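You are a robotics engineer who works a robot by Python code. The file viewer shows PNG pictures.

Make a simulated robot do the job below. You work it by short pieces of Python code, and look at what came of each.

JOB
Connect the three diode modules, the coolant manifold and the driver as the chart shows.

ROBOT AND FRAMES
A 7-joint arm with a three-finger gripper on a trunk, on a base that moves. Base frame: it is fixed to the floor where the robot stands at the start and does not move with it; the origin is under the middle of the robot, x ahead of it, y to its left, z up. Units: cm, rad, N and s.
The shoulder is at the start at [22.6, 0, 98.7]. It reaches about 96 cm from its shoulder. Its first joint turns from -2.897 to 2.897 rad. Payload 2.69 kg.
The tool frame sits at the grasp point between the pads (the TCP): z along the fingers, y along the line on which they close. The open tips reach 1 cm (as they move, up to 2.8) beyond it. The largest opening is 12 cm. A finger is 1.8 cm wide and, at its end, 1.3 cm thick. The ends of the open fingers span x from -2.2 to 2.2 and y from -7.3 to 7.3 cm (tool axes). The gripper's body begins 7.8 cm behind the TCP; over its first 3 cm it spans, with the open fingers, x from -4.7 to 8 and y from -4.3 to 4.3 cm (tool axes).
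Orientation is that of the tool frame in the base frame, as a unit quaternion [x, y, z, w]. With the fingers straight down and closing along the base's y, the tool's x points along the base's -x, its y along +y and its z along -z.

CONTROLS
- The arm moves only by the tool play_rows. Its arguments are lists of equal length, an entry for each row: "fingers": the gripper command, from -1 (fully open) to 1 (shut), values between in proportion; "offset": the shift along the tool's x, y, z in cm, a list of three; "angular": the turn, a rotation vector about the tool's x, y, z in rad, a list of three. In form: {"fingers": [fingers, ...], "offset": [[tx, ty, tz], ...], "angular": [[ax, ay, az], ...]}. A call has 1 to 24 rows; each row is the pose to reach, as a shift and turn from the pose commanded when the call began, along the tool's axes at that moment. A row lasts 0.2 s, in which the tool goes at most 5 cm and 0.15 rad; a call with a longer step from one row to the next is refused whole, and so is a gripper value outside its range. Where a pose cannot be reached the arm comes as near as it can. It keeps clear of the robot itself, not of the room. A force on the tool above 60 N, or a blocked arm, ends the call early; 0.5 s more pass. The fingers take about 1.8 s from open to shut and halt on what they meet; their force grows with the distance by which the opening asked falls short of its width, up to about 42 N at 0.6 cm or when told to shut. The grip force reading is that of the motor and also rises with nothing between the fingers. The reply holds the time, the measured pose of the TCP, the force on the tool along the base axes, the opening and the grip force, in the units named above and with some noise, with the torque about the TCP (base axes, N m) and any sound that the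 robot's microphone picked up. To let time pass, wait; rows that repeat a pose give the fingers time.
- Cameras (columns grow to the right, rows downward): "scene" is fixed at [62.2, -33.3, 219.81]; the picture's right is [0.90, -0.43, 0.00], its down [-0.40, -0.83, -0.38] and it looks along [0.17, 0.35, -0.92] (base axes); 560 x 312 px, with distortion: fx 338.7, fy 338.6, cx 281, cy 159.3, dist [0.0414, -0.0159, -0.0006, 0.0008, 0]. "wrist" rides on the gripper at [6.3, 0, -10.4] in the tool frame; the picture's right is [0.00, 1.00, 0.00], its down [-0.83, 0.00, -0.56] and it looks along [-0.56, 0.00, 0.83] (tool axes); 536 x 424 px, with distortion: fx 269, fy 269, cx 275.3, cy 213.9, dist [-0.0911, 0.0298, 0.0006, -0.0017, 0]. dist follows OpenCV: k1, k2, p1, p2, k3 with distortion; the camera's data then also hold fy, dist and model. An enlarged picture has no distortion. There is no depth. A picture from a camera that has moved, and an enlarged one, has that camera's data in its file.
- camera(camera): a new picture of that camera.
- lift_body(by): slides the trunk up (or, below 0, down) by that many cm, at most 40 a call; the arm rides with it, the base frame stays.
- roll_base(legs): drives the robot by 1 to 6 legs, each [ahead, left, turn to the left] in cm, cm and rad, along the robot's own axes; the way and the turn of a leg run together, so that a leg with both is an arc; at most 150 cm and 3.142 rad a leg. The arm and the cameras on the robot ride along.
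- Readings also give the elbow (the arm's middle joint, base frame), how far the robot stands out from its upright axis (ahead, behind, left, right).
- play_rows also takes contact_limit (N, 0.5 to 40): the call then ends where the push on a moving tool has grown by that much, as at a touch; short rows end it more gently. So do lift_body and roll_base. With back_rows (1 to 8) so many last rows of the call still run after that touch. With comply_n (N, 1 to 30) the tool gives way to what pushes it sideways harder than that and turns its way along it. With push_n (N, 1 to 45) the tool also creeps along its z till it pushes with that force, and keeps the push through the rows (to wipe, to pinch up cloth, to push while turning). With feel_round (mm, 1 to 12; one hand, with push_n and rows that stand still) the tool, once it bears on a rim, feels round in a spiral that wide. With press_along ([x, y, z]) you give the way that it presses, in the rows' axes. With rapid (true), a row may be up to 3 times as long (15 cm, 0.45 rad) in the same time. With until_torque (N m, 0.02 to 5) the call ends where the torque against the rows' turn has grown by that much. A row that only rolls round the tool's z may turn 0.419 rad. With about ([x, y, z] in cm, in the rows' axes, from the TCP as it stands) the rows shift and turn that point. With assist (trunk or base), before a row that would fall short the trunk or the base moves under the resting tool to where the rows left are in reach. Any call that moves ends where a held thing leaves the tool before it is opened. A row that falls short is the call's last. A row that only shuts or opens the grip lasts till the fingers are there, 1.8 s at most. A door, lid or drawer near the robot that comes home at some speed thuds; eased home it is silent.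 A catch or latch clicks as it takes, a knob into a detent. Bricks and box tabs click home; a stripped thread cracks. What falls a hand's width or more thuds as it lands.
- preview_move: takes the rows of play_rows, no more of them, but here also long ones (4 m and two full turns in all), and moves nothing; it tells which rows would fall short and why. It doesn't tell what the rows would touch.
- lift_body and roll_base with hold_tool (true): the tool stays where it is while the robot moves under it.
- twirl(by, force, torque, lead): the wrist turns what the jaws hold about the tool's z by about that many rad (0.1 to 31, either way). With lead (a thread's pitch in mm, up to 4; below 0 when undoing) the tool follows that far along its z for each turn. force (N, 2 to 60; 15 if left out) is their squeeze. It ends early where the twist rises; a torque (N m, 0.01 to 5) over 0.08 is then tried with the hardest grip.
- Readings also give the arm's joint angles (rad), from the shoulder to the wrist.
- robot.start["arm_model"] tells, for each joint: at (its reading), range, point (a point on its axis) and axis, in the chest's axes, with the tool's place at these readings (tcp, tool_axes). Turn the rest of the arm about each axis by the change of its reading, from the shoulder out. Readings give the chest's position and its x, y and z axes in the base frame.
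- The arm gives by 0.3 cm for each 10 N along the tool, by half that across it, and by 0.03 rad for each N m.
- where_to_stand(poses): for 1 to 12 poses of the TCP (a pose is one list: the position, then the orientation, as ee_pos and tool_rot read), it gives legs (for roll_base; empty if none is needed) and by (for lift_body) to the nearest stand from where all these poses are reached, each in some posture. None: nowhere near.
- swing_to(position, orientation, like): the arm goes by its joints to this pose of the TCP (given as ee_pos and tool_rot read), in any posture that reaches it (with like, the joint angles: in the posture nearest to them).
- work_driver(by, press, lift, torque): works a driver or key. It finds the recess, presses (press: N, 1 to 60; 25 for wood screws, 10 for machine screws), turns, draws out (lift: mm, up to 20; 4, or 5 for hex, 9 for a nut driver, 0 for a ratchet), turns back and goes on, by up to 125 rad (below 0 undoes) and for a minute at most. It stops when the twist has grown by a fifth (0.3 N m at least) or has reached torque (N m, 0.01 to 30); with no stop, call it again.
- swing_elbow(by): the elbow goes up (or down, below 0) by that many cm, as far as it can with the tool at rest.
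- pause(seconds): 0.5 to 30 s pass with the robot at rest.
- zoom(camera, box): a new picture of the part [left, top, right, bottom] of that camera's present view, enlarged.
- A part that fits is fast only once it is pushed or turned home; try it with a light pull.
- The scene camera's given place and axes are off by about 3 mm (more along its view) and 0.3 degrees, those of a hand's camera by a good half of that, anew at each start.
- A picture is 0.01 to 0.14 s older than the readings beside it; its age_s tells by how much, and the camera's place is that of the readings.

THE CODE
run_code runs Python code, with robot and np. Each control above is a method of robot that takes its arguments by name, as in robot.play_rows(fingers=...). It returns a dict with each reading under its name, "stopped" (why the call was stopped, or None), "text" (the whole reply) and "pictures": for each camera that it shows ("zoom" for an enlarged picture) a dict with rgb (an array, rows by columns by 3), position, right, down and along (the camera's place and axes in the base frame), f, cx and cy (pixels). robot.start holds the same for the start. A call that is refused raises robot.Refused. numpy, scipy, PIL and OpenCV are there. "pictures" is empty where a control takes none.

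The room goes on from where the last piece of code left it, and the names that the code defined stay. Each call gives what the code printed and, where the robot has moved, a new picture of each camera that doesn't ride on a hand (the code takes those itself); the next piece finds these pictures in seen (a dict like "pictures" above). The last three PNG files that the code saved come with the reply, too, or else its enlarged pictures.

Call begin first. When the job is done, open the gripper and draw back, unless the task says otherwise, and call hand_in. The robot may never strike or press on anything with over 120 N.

Request:
begin()

```text
The code runs in /workdir/runs/start0.
clock: 0.0
ee_pos: [45.23, -22.01, 99.96]
tool_rot: [-0.001, 1.0, 0.0, 0.0]
contact_force: [0.0, 0.3, 0.0]
wrist_torque: [-0.03, -0.02, -0.01]
opening: 11.98
gripper_force: 0.1
joint angles: [-0.433, 1.911, 0.983, 2.159, 0.944, 1.822, 1.23]
elbow: [54.13, 11.13, 112.72]
trunk travel left (down, up): [-56.4, 4.9]
robot x, y, heading: [-0.46, 0.05, -0.002]
stands out: [61.5, 30.6, 30.6, 30.6]
chest position: [12.62, -0.01, 98.69]
chest axes: [[1.0, 0.0, 0.0], [0.0, 1.0, 0.0], [0.0, 0.0, 1.0]]
at 0 s; pictures: scene
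```

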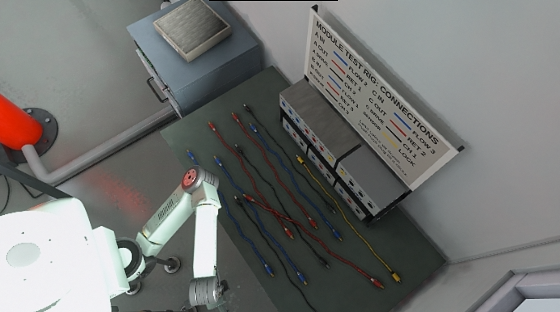

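```python
print(robot.start.keys())
print(robot.start['arm_model'])
from PIL import Image
def save(p,name,scale=1):
    im=Image.fromarray(p['rgb'])
    if scale!=1: im=im.resize((int(im.width*scale),int(im.height*scale)),Image.LANCZOS)
    im.save(name)
r=robot.zoom(camera='scene',box=[295,0,475,190]); p=r['pictures']['zoom']; print(p['rgb'].shape,{k:v for k,v in p.items() if k!='rgb'}); save(p,'a.png')
r=robot.zoom(camera='scene',box=[170,80,420,312]); p=r['pictures']['zoom']; save(p,'b.png')
r=robot.camera(camera='wrist'); p=r['pictures']['wrist']; save(p,'c.png');print({k:v for k,v in p.items() if k!='rgb'})
print(r['text'])
```

```text
dict_keys(['stopped', 'text', 'clock', 'ee_pos', 'tool_rot', 'contact_force', 'wrist_torque', 'opening', 'gripper_force', 'joint angles', 'elbow', 'trunk travel left (down, up)', 'robot x, y, heading', 'stands out', 'chest position', 'chest axes', 'pictures', 'arm_model'])
{'at': [-0.43337, 1.91096, 0.98332, 2.15967, 0.94457, 1.82265, 1.22976], 'range': [[-2.86234, 2.86234], [-1.15192, 2.16421], [-2.56563, 2.56563], [0.03491, 2.56563], [-2.86234, 2.86234], [-2.00713, 2.00713], [-3.00197, 3.00197]], 'point': [[10.0, 0.0, 10.0], [10.0, 0.0, 0.0], [19.24, 4.28, 3.6], [41.44, 11.31, 13.85], [40.57, 0.33, 18.73], [32.64, -22.01, 24.83], [32.64, -22.01, 17.83]], 'axis': [[0.0, 0.0, -1.0], [0.42, -0.9075, 0.0], [0.8556, 0.3959, 0.3336], [0.4848, -0.3864, -0.7846], [-0.324, -0.9126, 0.2493], [0.9424, -0.3346, 0.0], [0.0, 0.0, -1.0]], 'slides': [False, False, False, False, False, False, False], 'tcp': [32.64, -22.01, 1.29], 'tool_axes': [[-1.0, 0.0002, 0.0], [0.0002, 1.0, 0.0], [0.0, 0.0, -1.0]]}
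(312, 560, 3) {'position': array([ 62.2 , -33.3 , 219.81]), 'right': array([ 0.9018, -0.4323,  0.    ]), 'down': array([-0.399 , -0.8324, -0.3845]), 'along': array([ 0.1662,  0.3467, -0.9231]), 'f': 560.5, 'cx': 110.0, 'cy': 260.9, 'age_s': 0.028}
{'position': array([ 38.89, -21.96, 110.47]), 'right': array([-4.4e-03,  1.0e+00, -1.0e-04]), 'down': array([0.8311, 0.0037, 0.5561]), 'along': array([ 0.5561,  0.0023, -0.8312]), 'f': 269.0, 'cx': 275.3, 'cy': 213.9, 'fy': 269.0, 'dist': array([-0.0911,  0.0298,  0.0006, -0.0017,  0.    ]), 'model': 'radial', 'age_s': 0.026}
taken
at 0 s; pictures: a.png, b.png, c.png
```

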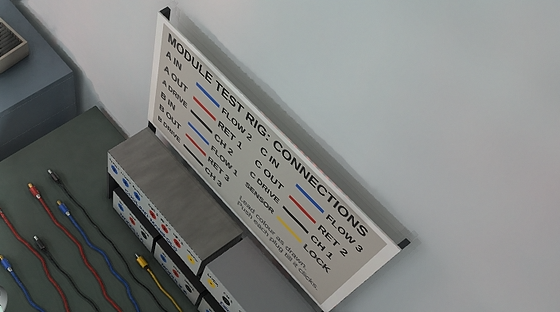

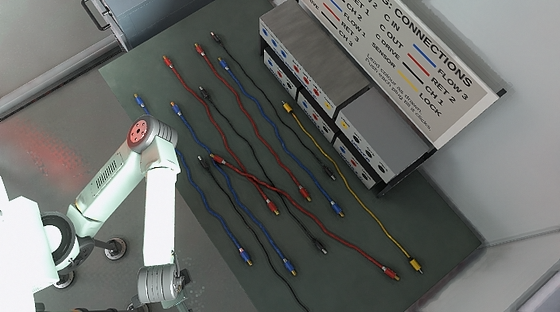

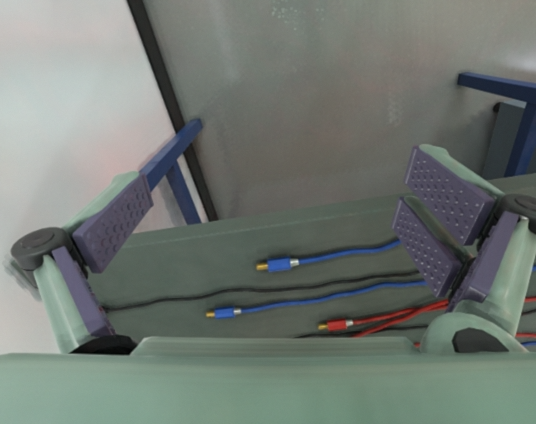

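```python
def zoom(cam,box,name,scale=2):
    r=robot.zoom(camera=cam,box=box); p=r['pictures']['zoom']; save(p,name,scale); return p
z1=zoom('scene',[295,10,415,120],'a.png')
z2=zoom('scene',[350,80,470,190],'b.png')
z3=zoom('scene',[270,90,390,225],'c.png')
```

```text
at 0 s; pictures: a.png, b.png, c.png
```

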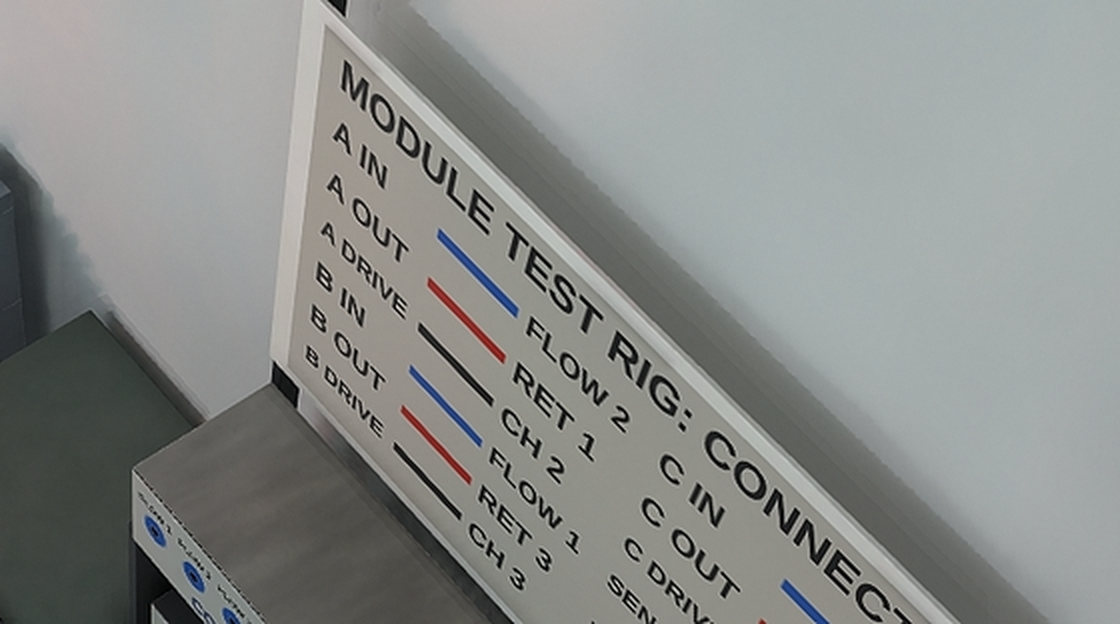

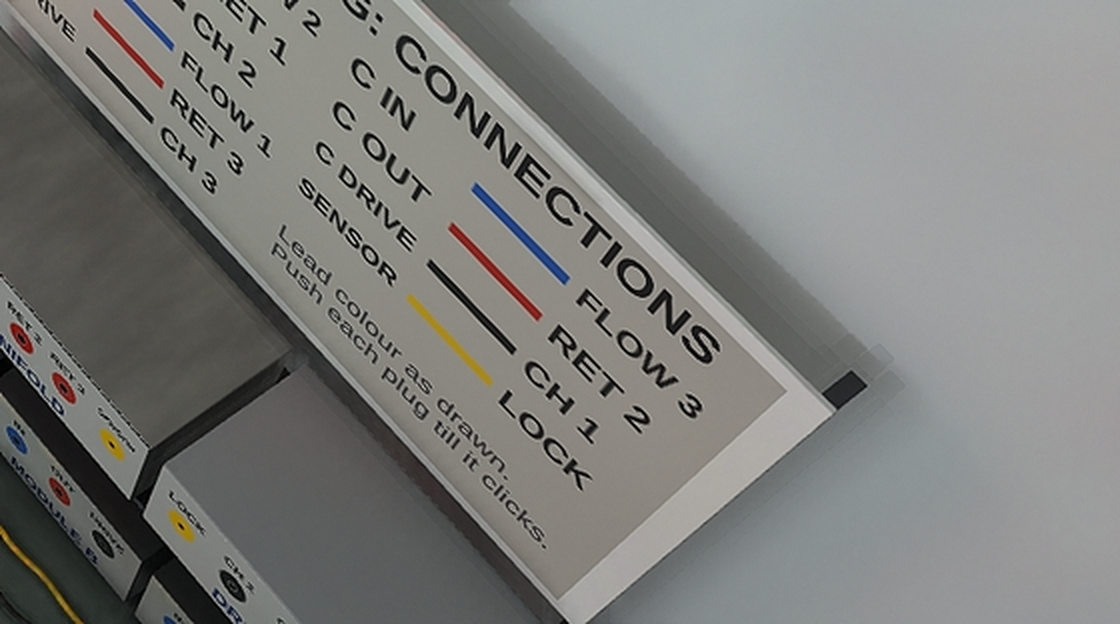

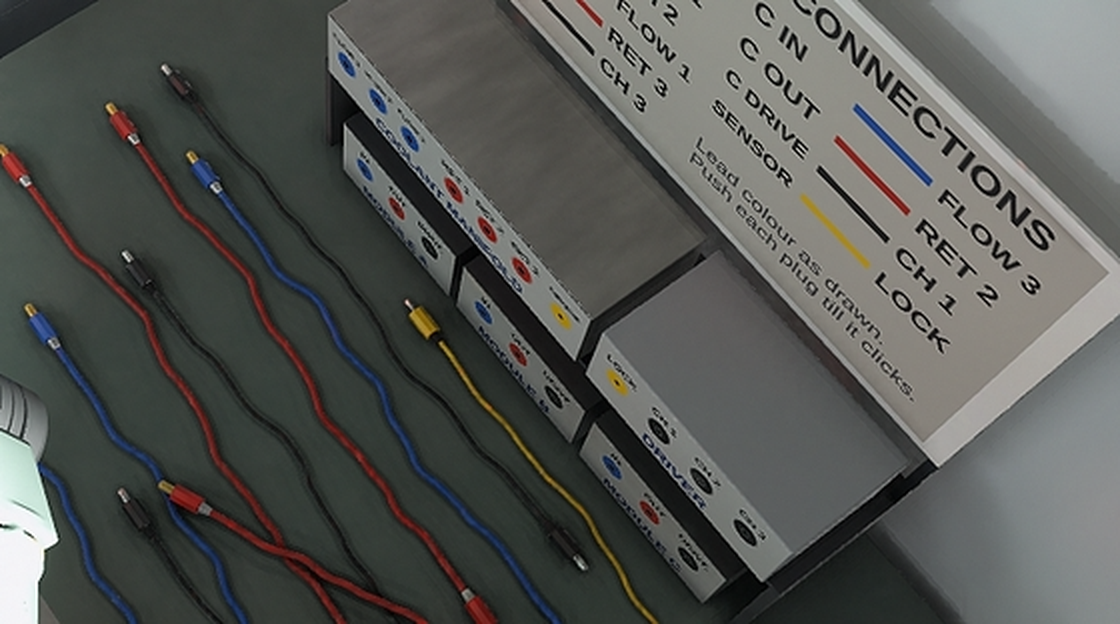

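```python
import cv2, time
from scipy.spatial.transform import Rotation as Rot, Slerp
np.set_printoptions(precision=3,suppress=True,linewidth=160)
def Kd(p):
    K=np.array([[p['f'],0,p['cx']],[0,p.get('fy',p['f']),p['cy']],[0,0,1.]])
    d=np.array(p['dist'],float) if 'dist' in p else np.zeros(5)
    return K,d
def Rc(p):
    M=np.array([p['right'],p['down'],p['along']],float).T
    U,S,Vt=np.linalg.svd(M); return U@Vt
def ray(p,uv):
    K,d=Kd(p)
    n=cv2.undistortPointsIter(np.array(uv,float).reshape(-1,1,2),K,d,None,None,(3,50,1e-9)).reshape(-1,2)[0]
    v=Rc(p)@np.array([n[0],n[1],1.]); return np.array(p['position'],float),v/np.linalg.norm(v)
def proj(p,X):
    K,d=Kd(p); X=np.atleast_2d(np.array(X,float))
    Xc=(X-p['position'])@Rc(p)
    uv,_=cv2.projectPoints(Xc,np.zeros(3),np.zeros(3),K,d); return uv.reshape(-1,2)
def onz(p,uv,z):
    o,v=ray(p,uv); return o+v*(z-o[2])/v[2]
def onplane(p,uv,P0,n):
    o,v=ray(p,uv); return o+v*((np.array(P0)-o)@n)/(v@n)
def tri(obs):
    A=np.zeros((3,3));b=np.zeros(3);rs=[]
    for p,uv in obs:
        o,v=ray(p,uv);M=np.eye(3)-np.outer(v,v);A+=M;b+=M@o;rs.append((o,M))
    X=np.linalg.solve(A,b); return X,np.array([np.linalg.norm(M@(X-o)) for o,M in rs])
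S0=robot.camera(camera='scene')['pictures']['scene']
W0=robot.camera(camera='wrist')['pictures']['wrist']
z4=zoom('scene',[230,200,420,312],'a.png')
z5=zoom('scene',[150,90,340,200],'b.png')
print(tri([(S0,(268,269)),(W0,(280,265))]))
print({k:v for k,v in S0.items() if k!='rgb'})
```

```text
(array([ 62.56 , -21.268,  86.443]), array([0.009, 0.009]))
{'position': array([ 62.2 , -33.3 , 219.81]), 'right': array([ 0.902, -0.432,  0.   ]), 'down': array([-0.399, -0.832, -0.385]), 'along': array([ 0.166,  0.347, -0.923]), 'f': 338.7, 'cx': 281.0, 'cy': 159.3, 'fy': 338.6, 'dist': array([ 0.041, -0.016, -0.001,  0.001,  0.   ]), 'model': 'radial', 'age_s': 0.028}
at 0 s; pictures: a.png, b.png
```

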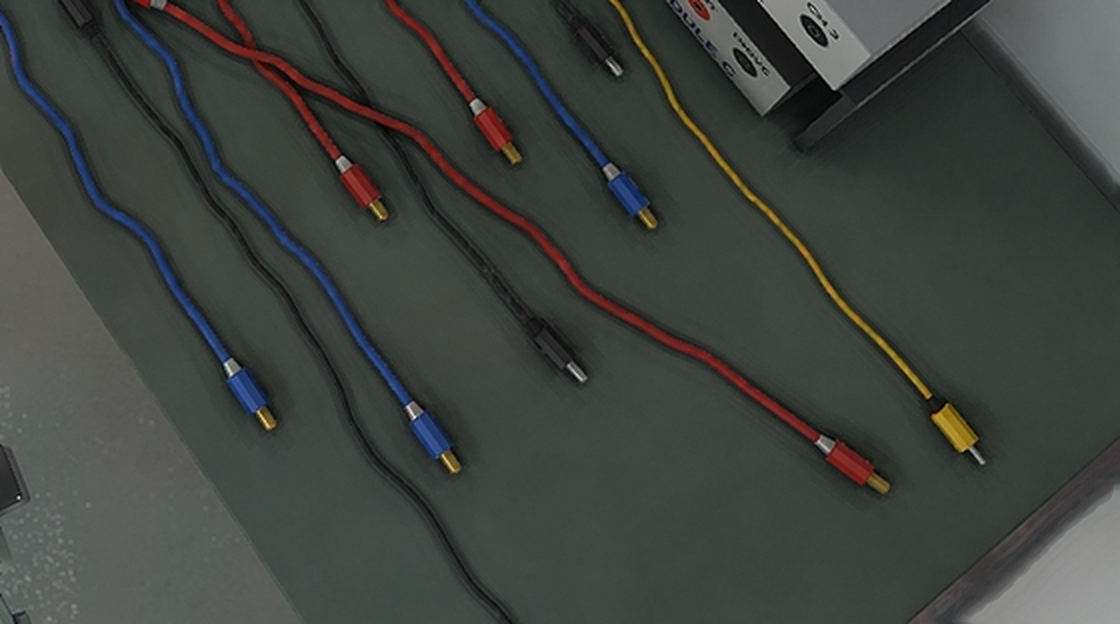

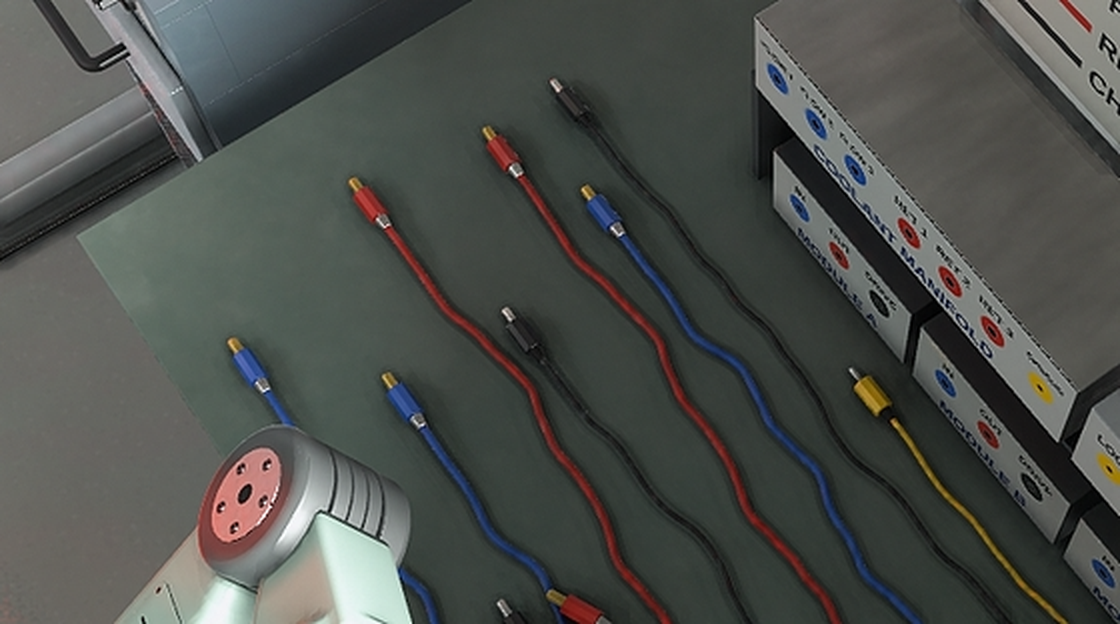

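```python
for s,w in [((246,391),(280,265)),((431,436),(224,313)),((360,186),(337,325))]:
    print(tri([(z4,np.array(s)/2),(W0,w)]))
zt=85.5
for nm,uv in dict(tl=(160,131),tr=(274,66),br=(447,260),bl=(280,312)).items(): print(nm,onz(S0,uv,zt))
print(onz(z4,(798/2,150/2),zt),onz(z5,(762/2,180/2),zt),onz(z5,(775/2,210/2),zt),onz(z4,(765/2,115/2),zt))
def topview(p,z,x0=45,x1=125,y0=-75,y1=65,s=8):
    xs=np.arange(x1,x0,-1/s); ys=np.arange(y1,y0,-1/s)
    X,Y=np.meshgrid(xs,ys,indexing='ij')
    P=np.stack([X,Y,np.full_like(X,z)],-1).reshape(-1,3)
    uv=proj(p,P).reshape(X.shape+(2,)).astype(np.float32)
    return cv2.remap(p['rgb'],uv[...,0],uv[...,1],cv2.INTER_CUBIC)
Image.fromarray(topview(S0,86)).save('a.png')
```

```text
(array([ 62.63 , -21.442,  86.346]), array([0.169, 0.169]))
(array([ 72.532, -29.409,  86.27 ]), array([0.101, 0.101]))
(array([ 75.486, -12.496,  86.333]), array([0.168, 0.168]))
tl [43.912 52.551 85.5  ]
tr [104.445  62.678  85.5  ]
br [125.109 -47.204  85.5  ]
bl [ 60.323 -36.34   85.5  ]
[104.628 -23.649  85.5  ] [94.219 33.604 85.5  ] [93.983 30.742 85.5  ] [103.807 -20.49   85.5  ]
at 0 s; pictures: a.png
```

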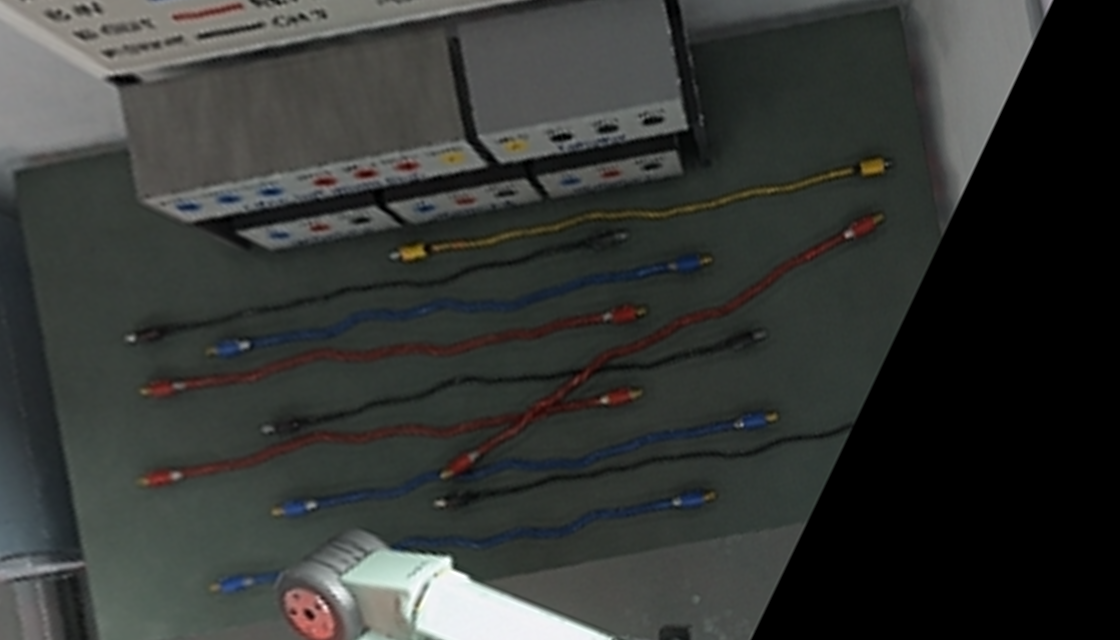

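```python
AM=robot.start['arm_model']
Q0=np.array(AM['at']);PTS=np.array(AM['point']);AXS=np.array(AM['axis']);AXS/=np.linalg.norm(AXS,axis=1)[:,None];RNG=np.array(AM['range'])
def fk(q,chest=None,cax=None):
    R=np.eye(3);t=np.zeros(3);pts=[];axs=[]
    for i in range(7):
        p=R@PTS[i]+t;a=R@AXS[i];pts.append(p);axs.append(a)
        Ri=Rot.from_rotvec(a*(q[i]-Q0[i])).as_matrix()
        R=Ri@R;t=Ri@(t-p)+p
    tcp=R@np.array(AM['tcp'])+t;Rt=R@np.array(AM['tool_axes']).T
    pts=np.array(pts);axs=np.array(axs)
    if chest is not None:
        C=np.array(cax).T;return C@tcp+chest,C@Rt,pts@C.T+chest,axs@C.T
    return tcp,Rt,pts,axs
print(fk(np.zeros(7)))
print(fk(np.array([0,1.0,0,1.2,0,0.94,0])))
LAST=robot.start
def upd(r):
    global LAST
    if 'ee_pos' in r: LAST=r
    return r
def pose(r=None):
    r=r or LAST
    return np.array(r['ee_pos'],float),Rot.from_quat(r['tool_rot']).as_matrix()
r=robot.pause(seconds=0.5); print(r['text']); print(r['ee_pos'],r['tool_rot'])
r=robot.pause(seconds=0.5); print(r['text'])
r=robot.camera(camera='wrist'); print(r.keys())
```

```text
(array([  9.996,   0.009, -95.533]), array([[-1., -0., -0.],
       [-0.,  1.,  0.],
       [ 0.,  0., -1.]]), array([[ 10.   ,   0.   ,  10.   ],
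       [ 10.   ,   0.   ,   0.   ],
       [  9.996,   0.003, -10.801],
       [ 13.529,  -0.   , -35.997],
       [  9.999,   0.007, -47.515],
       [  9.998,   0.007, -71.993],
       [  9.997,   0.008, -78.993]]), array([[ 0.,  0., -1.],
       [ 0., -1.,  0.],
       [-0., -0., -1.],
       [ 0., -1., -0.],
       [-0.,  0., -1.],
       [ 0., -1., -0.],
       [-0.,  0., -1.]]))
(array([73.417,  0.018, 25.389]), array([[ 1.   , -0.   ,  0.002],
       [ 0.   ,  1.   ,  0.   ],
       [-0.002, -0.   ,  1.   ]]), array([[ 10.   ,   0.   ,  10.   ],
       [ 10.   ,   0.   ,   0.   ],
       [ 19.086,   0.004,  -5.839],
       [ 42.197,   0.002, -16.48 ],
       [ 53.587,   0.012, -12.555],
       [ 73.378,   0.015,   1.849],
       [ 73.389,   0.016,   8.849]]), array([[ 0.   ,  0.   , -1.   ],
       [ 0.   , -1.   ,  0.   ],
       [ 0.841, -0.   , -0.54 ],
       [ 0.   , -1.   ,  0.   ],
       [ 0.809,  0.   ,  0.588],
       [ 0.   , -1.   ,  0.   ],
       [ 0.002,  0.   ,  1.   ]]))
clock: 0.5
ee_pos: [45.22, -22.01, 99.96]
tool_rot: [-0.001, 1.0, 0.0, 0.0]
contact_force: [-0.8, -0.1, 0.2]
mean force: [0.02, -0.35, -0.13]
wrist_torque: [0.01, 0.02, 0.01]
opening: 11.98
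gripper_force: 0.0
joint angles: [-0.433, 1.911, 0.983, 2.159, 0.944, 1.822, 1.23]
elbow: [54.13, 11.13, 112.72]
trunk travel left (down, up): [-56.4, 4.9]
robot x, y, heading: [-0.46, 0.05, -0.002]
stands out: [61.5, 30.6, 30.6, 30.6]
chest position: [12.62, -0.01, 98.69]
chest axes: [[1.0, 0.0, 0.0], [0.0, 1.0, 0.0], [0.0, 0.0, 1.0]]
[45.22, -22.01, 99.96] [-0.001, 1.0, 0.0, 0.0]
clock: 1.0
ee_pos: [45.23, -22.01, 99.96]
tool_rot: [-0.001, 1.0, 0.0, 0.0]
contact_force: [-0.1, 0.6, 0.1]
mean force: [0.15, 0.01, -0.14]
wrist_torque: [-0.01, -0.02, 0.02]
opening: 11.98
gripper_force: 0.0
joint angles: [-0.433, 1.911, 0.983, 2.159, 0.944, 1.822, 1.23]
elbow: [54.13, 11.13, 112.72]
trunk travel left (down, up): [-56.4, 4.9]
robot x, y, heading: [-0.46, 0.05, -0.002]
stands out: [61.5, 30.6, 30.6, 30.6]
chest position: [12.62, -0.01, 98.69]
chest axes: [[1.0, 0.0, 0.0], [0.0, 1.0, 0.0], [0.0, 0.0, 1.0]]
dict_keys(['stopped', 'text', 'taken', 'pictures'])
at 1 s; pictures: scene
```

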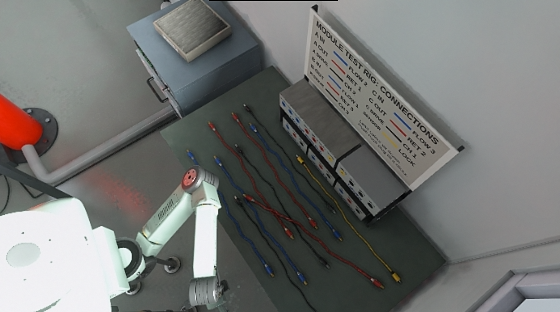

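```python
GRIP=-1.0
def ori(psi,th,cam_top=True):
    h=np.array([np.cos(psi),np.sin(psi),0]);Z=np.array([0,0,1.])
    x=np.cos(th)*h+np.sin(th)*Z;z=np.sin(th)*h-np.cos(th)*Z
    if not cam_top: x=-x
    return np.array([x,np.cross(z,x),z]).T
def quat(R): return Rot.from_matrix(R).as_quat().tolist()
def brief(r):
    s=f"t={r.get('clock')} p={r.get('ee_pos')} F={r.get('contact_force')} open={r.get('opening')} g={r.get('gripper_force')} q={r.get('joint angles')} el={r.get('elbow')}"
    if r.get('stopped'): s+=f"\n  STOPPED: {r['stopped']}"
    known=('clock','ee_pos','tool_rot','contact_force','wrist_torque','opening','gripper_force','joint angles','elbow','trunk travel','robot x','stands out','chest')
    ex=[l for l in r['text'].split('\n') if l.strip() and not l.startswith(known)]
    if ex: s+='\n  '+' | '.join(ex)
    print(s)
def rows_to(P,R,P0,R0,n,ease=True):
    s=np.arange(1,n+1)/n
    if ease and n>=4: s=0.5*s+0.5*(0.5-0.5*np.cos(np.pi*s))
    d=R0.T@(P-P0);w=Rot.from_matrix(R0.T@R).as_rotvec()
    return [(d*k).tolist() for k in s],[(w*k).tolist() for k in s]
def move(P,R=None,g=None,v=3.0,w=0.11,quiet=False,**kw):
    global GRIP
    if g is not None: GRIP=g
    P=np.array(P,float)
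    for it in range(6):
        P0,R0=pose()
        if R is None: R=R0
        D=np.linalg.norm(P-P0);A=Rot.from_matrix(R0.T@R).magnitude()
        n=int(max(1,np.ceil(D/v),np.ceil(A/w)))
        if n>24:
            f=24/n;Pm=P0+(P-P0)*f;Rm=R0@Rot.from_rotvec(Rot.from_matrix(R0.T@R).as_rotvec()*f).as_matrix();n=24;last=False
        else: Pm,Rm,last=P,R,True
        off,ang=rows_to(Pm,Rm,P0,R0,n)
        r=upd(robot.play_rows(fingers=[GRIP]*n,offset=off,angular=ang,**kw))
        if r['stopped'] or last: break
    P1,R1=pose()
    e=np.linalg.norm(P1-P);ea=Rot.from_matrix(R1.T@R).magnitude()
    if not quiet or r['stopped'] or e>0.5: brief(r);print(f'  err {e:.2f} cm {ea:.3f} rad')
    return r
def preview(P,R):
    P0,R0=pose();off,ang=rows_to(np.array(P,float),R,P0,R0,8,False)
    return robot.preview_move(fingers=[GRIP]*8,offset=off,angular=ang)['text']
def wrist(name=None,scale=2):
    p=robot.camera(camera='wrist')['pictures']['wrist']
    if name: save(p,name,scale)
    return p
PSI=np.radians(10.3)
r=upd(robot.lift_body(by=4.0));brief(r)
Rv=ori(PSI,np.radians(50),False)
print(preview([75,0,112],Rv))
```

```text
t=2.1 p=[45.36, -21.98, 103.86] F=[-0.3, -0.3, -0.2] open=11.98 g=0.1 q=[-0.435, 1.913, 0.983, 2.159, 0.942, 1.822, 1.23] el=[53.9, 11.34, 116.6]
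every row is in reach
at 2 s; pictures: scene
```

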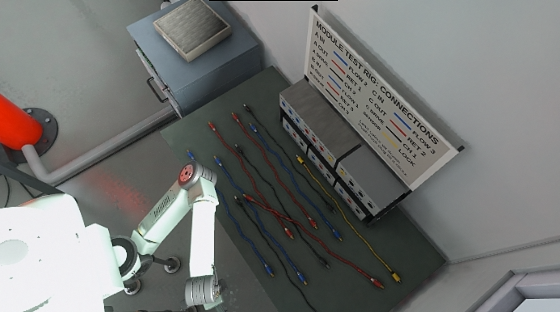

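```python
Rv=ori(PSI,np.radians(40),False)
move([72,-2,106],Rv)
W1=wrist('a.png')
S=robot.camera(camera='scene')['pictures']['scene']
u=proj(S,LAST['ee_pos'])[0]
zoom('scene',[int(u[0]-55),int(u[1]-35),int(u[0]+35),int(u[1]+35)],'b.png');
```

```text
t=4.9 p=[71.73, -1.91, 106.35] F=[-0.5, 0.0, 0.6] open=11.98 g=0.2 q=[-1.019, 1.861, 1.084, 2.135, 1.744, 1.655, 1.822] el=[42.94, 27.05, 114.67]
  joints allow a turn about the tool's z of: [1.047, -4.887]
  err 0.45 cm 0.006 rad
at 5 s; pictures: scene, a.png, b.png
```

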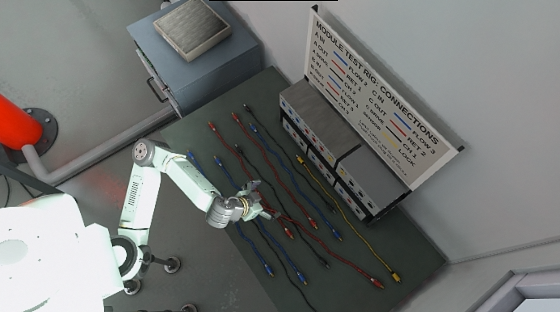

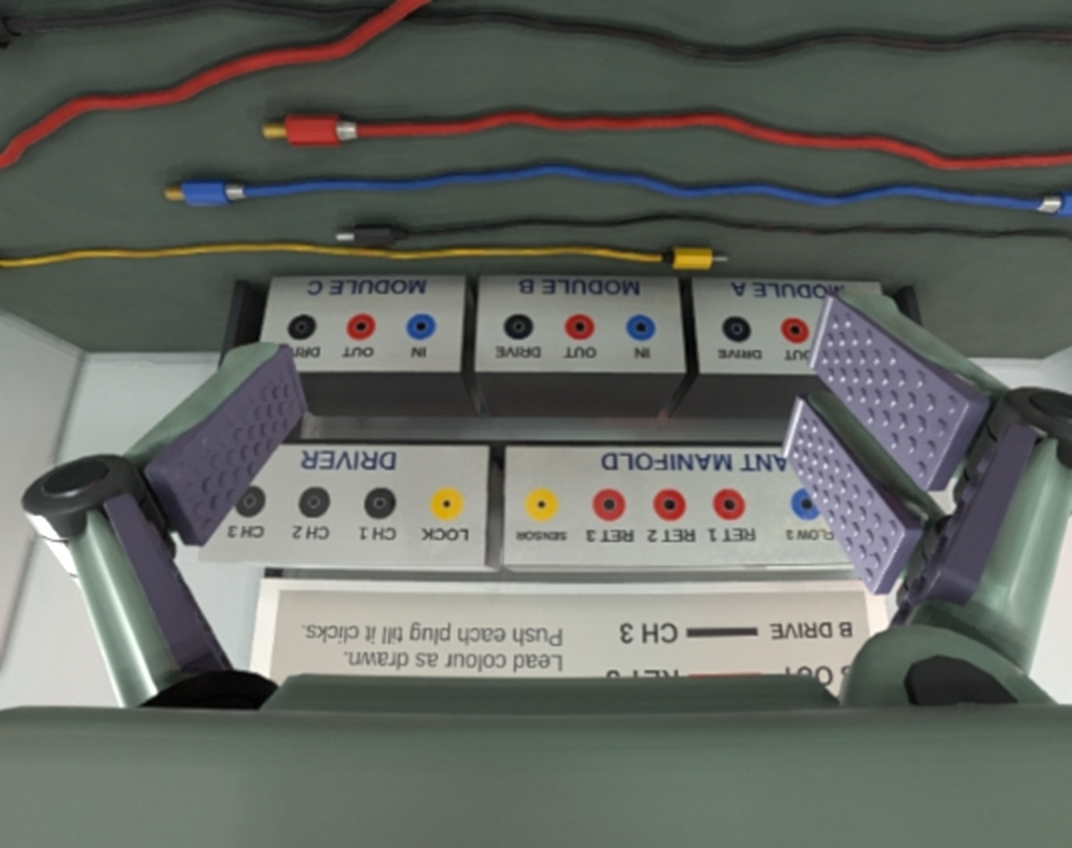

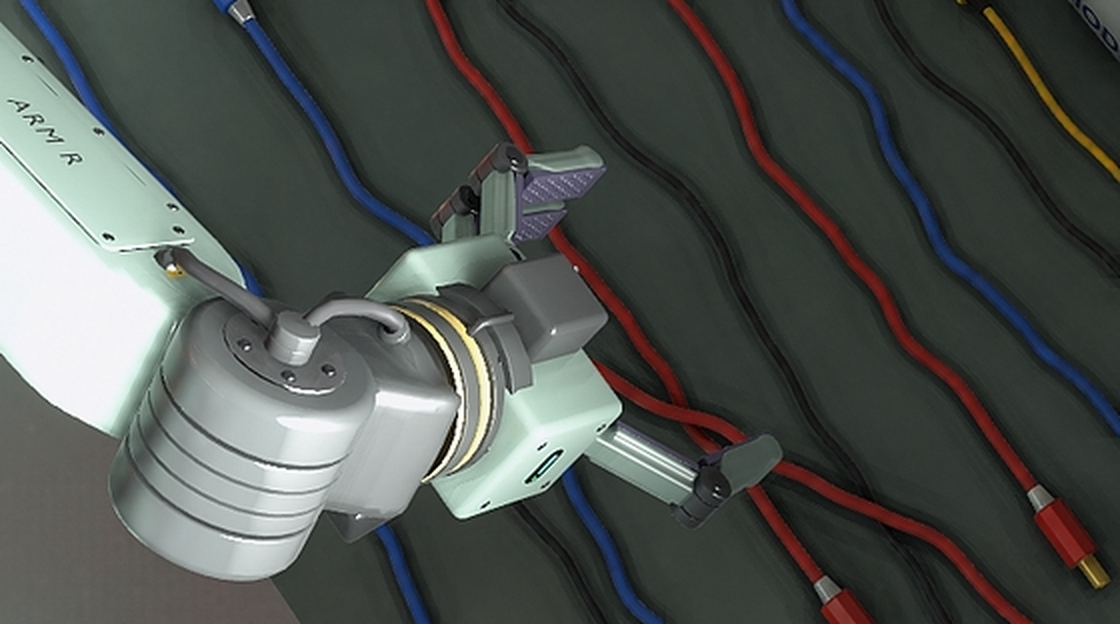

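```python
# z3 zoom (2x coords) & W1 (2x coords)
pairs={'A_OUT':((397,209),(795,330)),'A_DRIVE':((430,247),(736,328)),'B_IN':((484,311),(640,327)),'B_OUT':((518,354),(579,326)),'B_DRIVE':((554,397),(518,326)),
'C_IN':((612,466),(421,326)),'C_OUT':((650,513),(360,326)),'C_DRIVE':((688,559),(301,327)),
'FLOW3':((409,139),(806,503)),'RET1':((453,190),(729,504)),'RET2':((487,229),(669,504)),'RET3':((522,269),(609,504)),'SENSOR':((561,316),(541,504)),'LOCK':((618,383),(446,503)),'CH1':((659,431),(380,503)),'CH2':((702,481),(314,501)),'CH3':((746,532),(250,501))}
U=np.array([np.cos(PSI),np.sin(PSI),0]);V=np.array([-np.sin(PSI),np.cos(PSI),0]);Z=np.array([0,0,1.])
SR={}
for k,(a,b) in pairs.items():
    X,e=tri([(z3,np.array(a)/2-0.25),(W1,np.array(b)/2-0.25)]);SR[k]=X;print(k,X,e,round(X@U,2),round(X@V,2))
print(LAST['text'])
```

```text
A_OUT [95.538 23.008 90.074] [0.002 0.002] 98.11 5.56
A_DRIVE [96.589 18.234 89.923] [0.054 0.054] 98.29 0.67
B_IN [98.069 10.407 89.968] [0.083 0.083] 98.35 -7.3
B_OUT [98.841  5.428 90.011] [0.059 0.059] 98.22 -12.33
B_DRIVE [99.769  0.512 90.03 ] [0.02 0.02] 98.25 -17.34
C_IN [101.223  -7.257  90.055] [0.058 0.058] 98.29 -25.24
C_OUT [102.093 -12.27   90.051] [0.02 0.02] 98.25 -30.33
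C_DRIVE [102.945 -17.145  90.137] [0.026 0.026] 98.22 -35.28
FLOW3 [ 95.713  22.142 104.43 ] [0.07 0.07] 98.13 4.67
RET1 [ 96.805  16.279 104.484] [0.044 0.044] 98.16 -1.29
RET2 [ 97.673  11.878 104.481] [0.063 0.063] 98.22 -5.78
RET3 [ 98.543   7.492 104.479] [0.044 0.044] 98.29 -10.25
SENSOR [ 99.383   2.522 104.512] [0.022 0.022] 98.23 -15.29
LOCK [100.671  -4.388 104.493] [0.004 0.004] 98.26 -22.32
CH1 [101.552  -9.229 104.555] [0.005 0.005] 98.27 -27.24
CH2 [102.504 -14.155 104.482] [0.034 0.034] 98.32 -32.25
CH3 [103.414 -19.051 104.563] [0.034 0.034] 98.34 -37.23
clock: 4.9
ee_pos: [71.73, -1.91, 106.35]
tool_rot: [-0.085, 0.936, 0.028, 0.339]
contact_force: [-0.5, 0.0, 0.6]
wrist_torque: [0.02, -0.01, 0.03]
opening: 11.98
gripper_force: 0.2
joint angles: [-1.019, 1.861, 1.084, 2.135, 1.744, 1.655, 1.822]
elbow: [42.94, 27.05, 114.67]
joints allow a turn about the tool's z of: [1.047, -4.887]
trunk travel left (down, up): [-60.4, 0.9]
robot x, y, heading: [-0.46, 0.05, -0.002]
stands out: [74.5, 30.6, 33.7, 30.6]
chest position: [12.69, 0.03, 102.73]
chest axes: [[1.0, 0.0, 0.0], [0.0, 1.0, -0.0001], [0.0, 0.0001, 1.0]]
at 5 s; pictures: none, as the robot has not moved
```

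```python
t=time.time()
za=zoom('wrist',[245,140,335,190],'a.png');print(za['rgb'].shape,za['f'],time.time()-t)
zb=zoom('wrist',[75,40,205,135],'b.png')
zc=zoom('wrist',[200,225,300,280],'c.png')
```

```text
(421, 536, 3) 1583.2 1.0810699462890625
at 5 s; pictures: a.png, b.png, c.png
```

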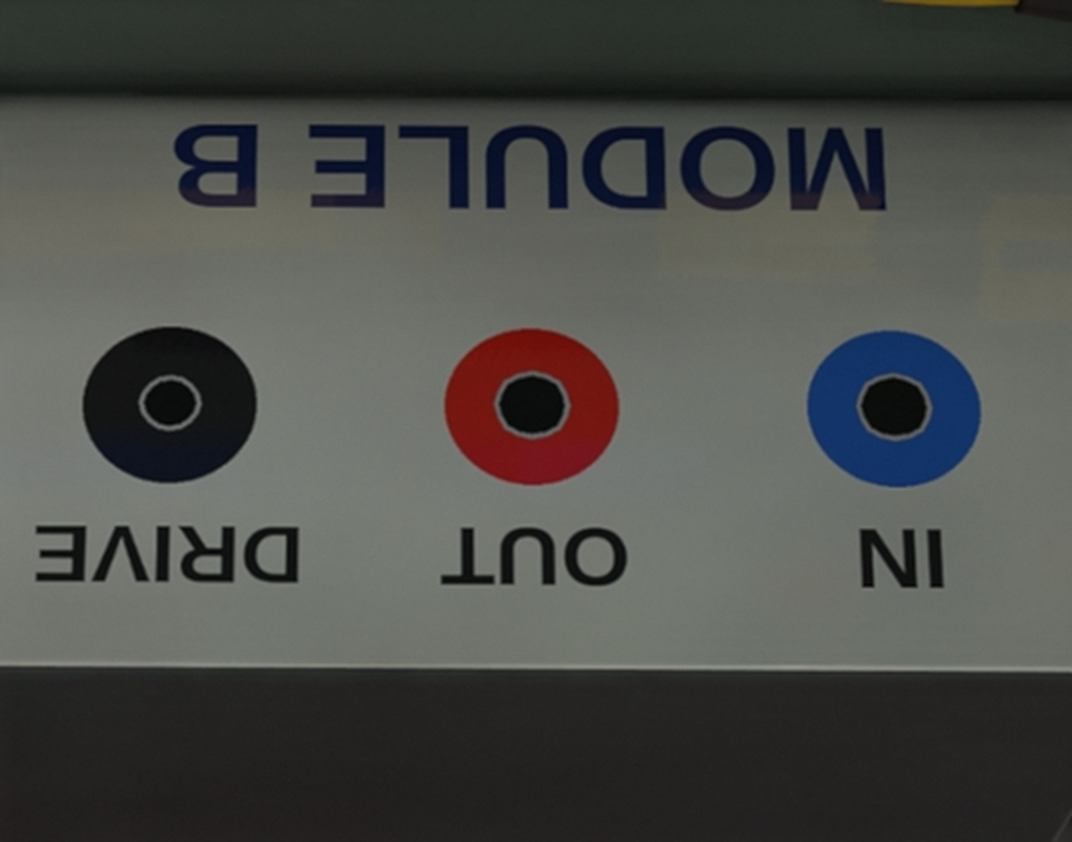

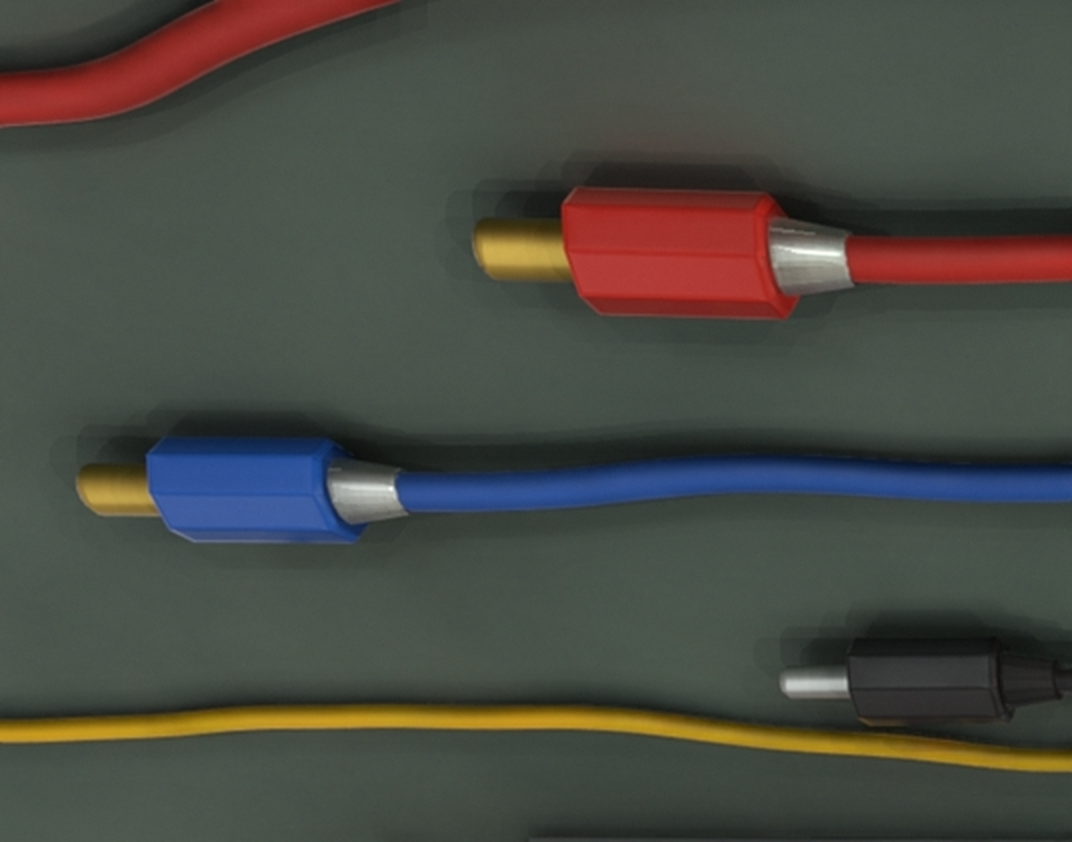

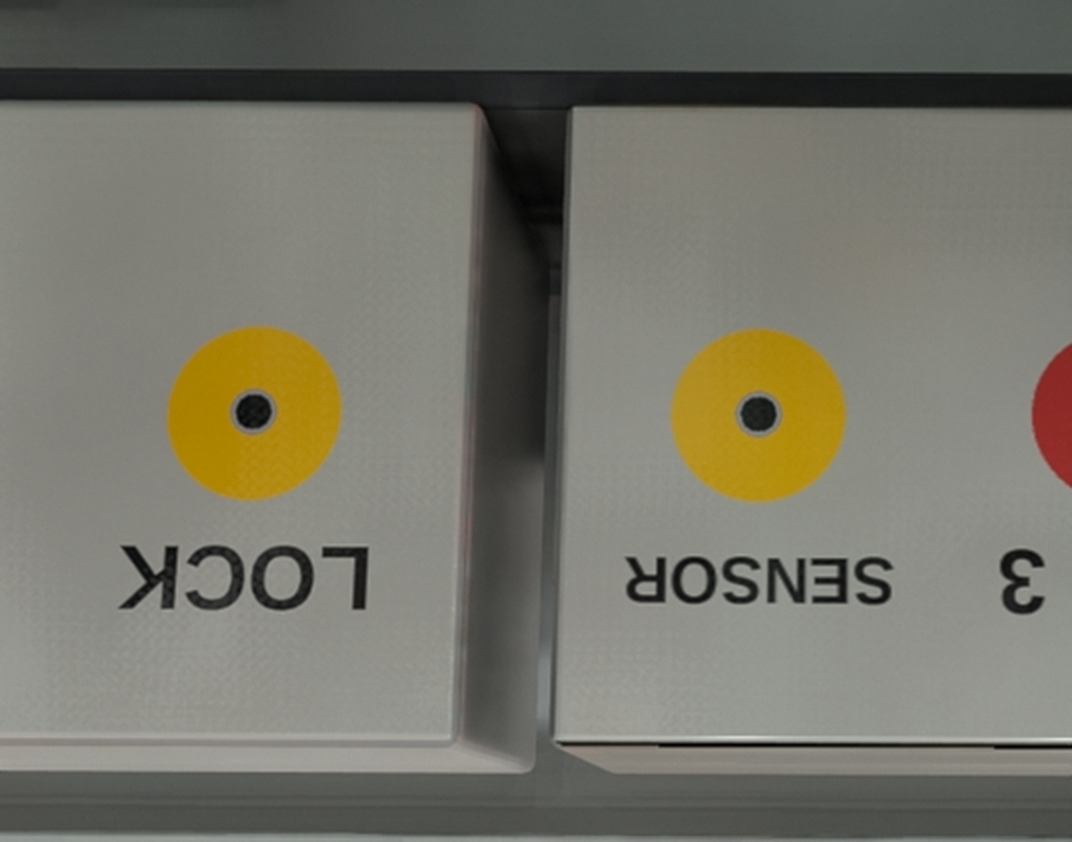

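```python
def W(u,v,z): return u*U+v*V+z*Z
def uvz(P): P=np.array(P);return np.array([P@U,P@V,P@Z])
def Rz(a): return Rot.from_rotvec([0,0,a]).as_matrix()
def Rx(a): return Rot.from_rotvec([a,0,0]).as_matrix()
def Ry(a): return Rot.from_rotvec([0,a,0]).as_matrix()
d2=np.radians
CAL=[(W1,pose())]
views=[((82,-30,102),0,40,0),((84,-28,100),15,30,-25),((84,-12,100),-15,30,20),((84,2,102),0,35,0),((82,8,104),-15,45,-30),((80,-10,110),10,35,-50),((82,-12,108),0,45,-90)]
for p,yaw,tl,roll in views:
    R=ori(PSI+d2(yaw),d2(tl),False)@Rz(d2(roll))
    r=move(W(*p),R)
    if r['stopped']: break
    upd(robot.pause(seconds=0.5))
    CAL.append((wrist(),pose()))
ims=[c[0]['rgb'] for c in CAL]
while len(ims)<9: ims.append(np.zeros_like(ims[0]))
Image.fromarray(np.vstack([np.hstack(ims[i:i+3]) for i in (0,3,6)])).save('a.png')
```

```text
t=6.8 p=[86.24, -15.17, 101.78] F=[0.6, 0.3, -0.1] open=11.98 g=0.0 q=[-0.504, 1.862, 1.405, 1.627, 1.948, 1.539, 1.838] el=[54.31, 13.6, 113.45]
  joints allow a turn about the tool's z of: [1.222, -5.236]
  err 0.43 cm 0.005 rad
t=9.1 p=[87.58, -12.45, 99.9] F=[-0.8, -0.1, 0.8] open=11.98 g=0.1 q=[-0.41, 1.822, 1.401, 1.389, 1.874, 1.7, 1.325] el=[55.67, 10.7, 112.18]
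  joints allow a turn about the tool's z of: [1.571, -4.538]
  err 0.15 cm 0.006 rad
t=12.3 p=[84.68, 3.25, 100.09] F=[-0.7, -0.3, 0.1] open=11.98 g=0.1 q=[-0.929, 1.742, 1.274, 1.672, 1.707, 1.442, 2.801] el=[46.43, 26.57, 109.86]
  joints allow a turn about the tool's z of: [0.175, -5.934]
  err 0.15 cm 0.007 rad
t=14.5 p=[82.43, 17.0, 101.89] F=[-0.6, -0.4, -0.7] open=11.98 g=0.1 q=[-1.173, 1.716, 1.216, 1.723, 1.778, 1.447, 2.396] el=[39.64, 31.23, 109.2]
  joints allow a turn about the tool's z of: [0.524, -5.585]
  err 0.18 cm 0.007 rad
t=16.2 p=[79.48, 22.44, 104.18] F=[0.4, 0.6, -0.2] open=11.98 g=0.0 q=[-1.367, 1.536, 1.07, 1.813, 1.752, 1.321, 2.279] el=[32.85, 34.7, 103.47]
  joints allow a turn about the tool's z of: [0.698, -5.585]
  err 0.31 cm 0.005 rad
t=18.6 p=[80.64, 4.52, 109.91] F=[0.8, -0.2, 0.1] open=11.98 g=0.1 q=[-0.915, 1.881, 1.138, 1.717, 1.768, 1.71, 1.119] el=[45.82, 24.98, 115.11]
  joints allow a turn about the tool's z of: [1.745, -4.189]
  err 0.18 cm 0.005 rad
t=20.7 p=[82.36, 2.92, 108.0] F=[0.0, 0.3, 0.2] open=11.98 g=0.1 q=[-0.941, 1.759, 1.127, 1.857, 1.965, 1.581, 0.513] el=[45.83, 26.47, 110.95]
  joints allow a turn about the tool's z of: [2.443, -3.84]
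  err 0.47 cm 0.004 rad
at 21 s; pictures: scene, a.png
```

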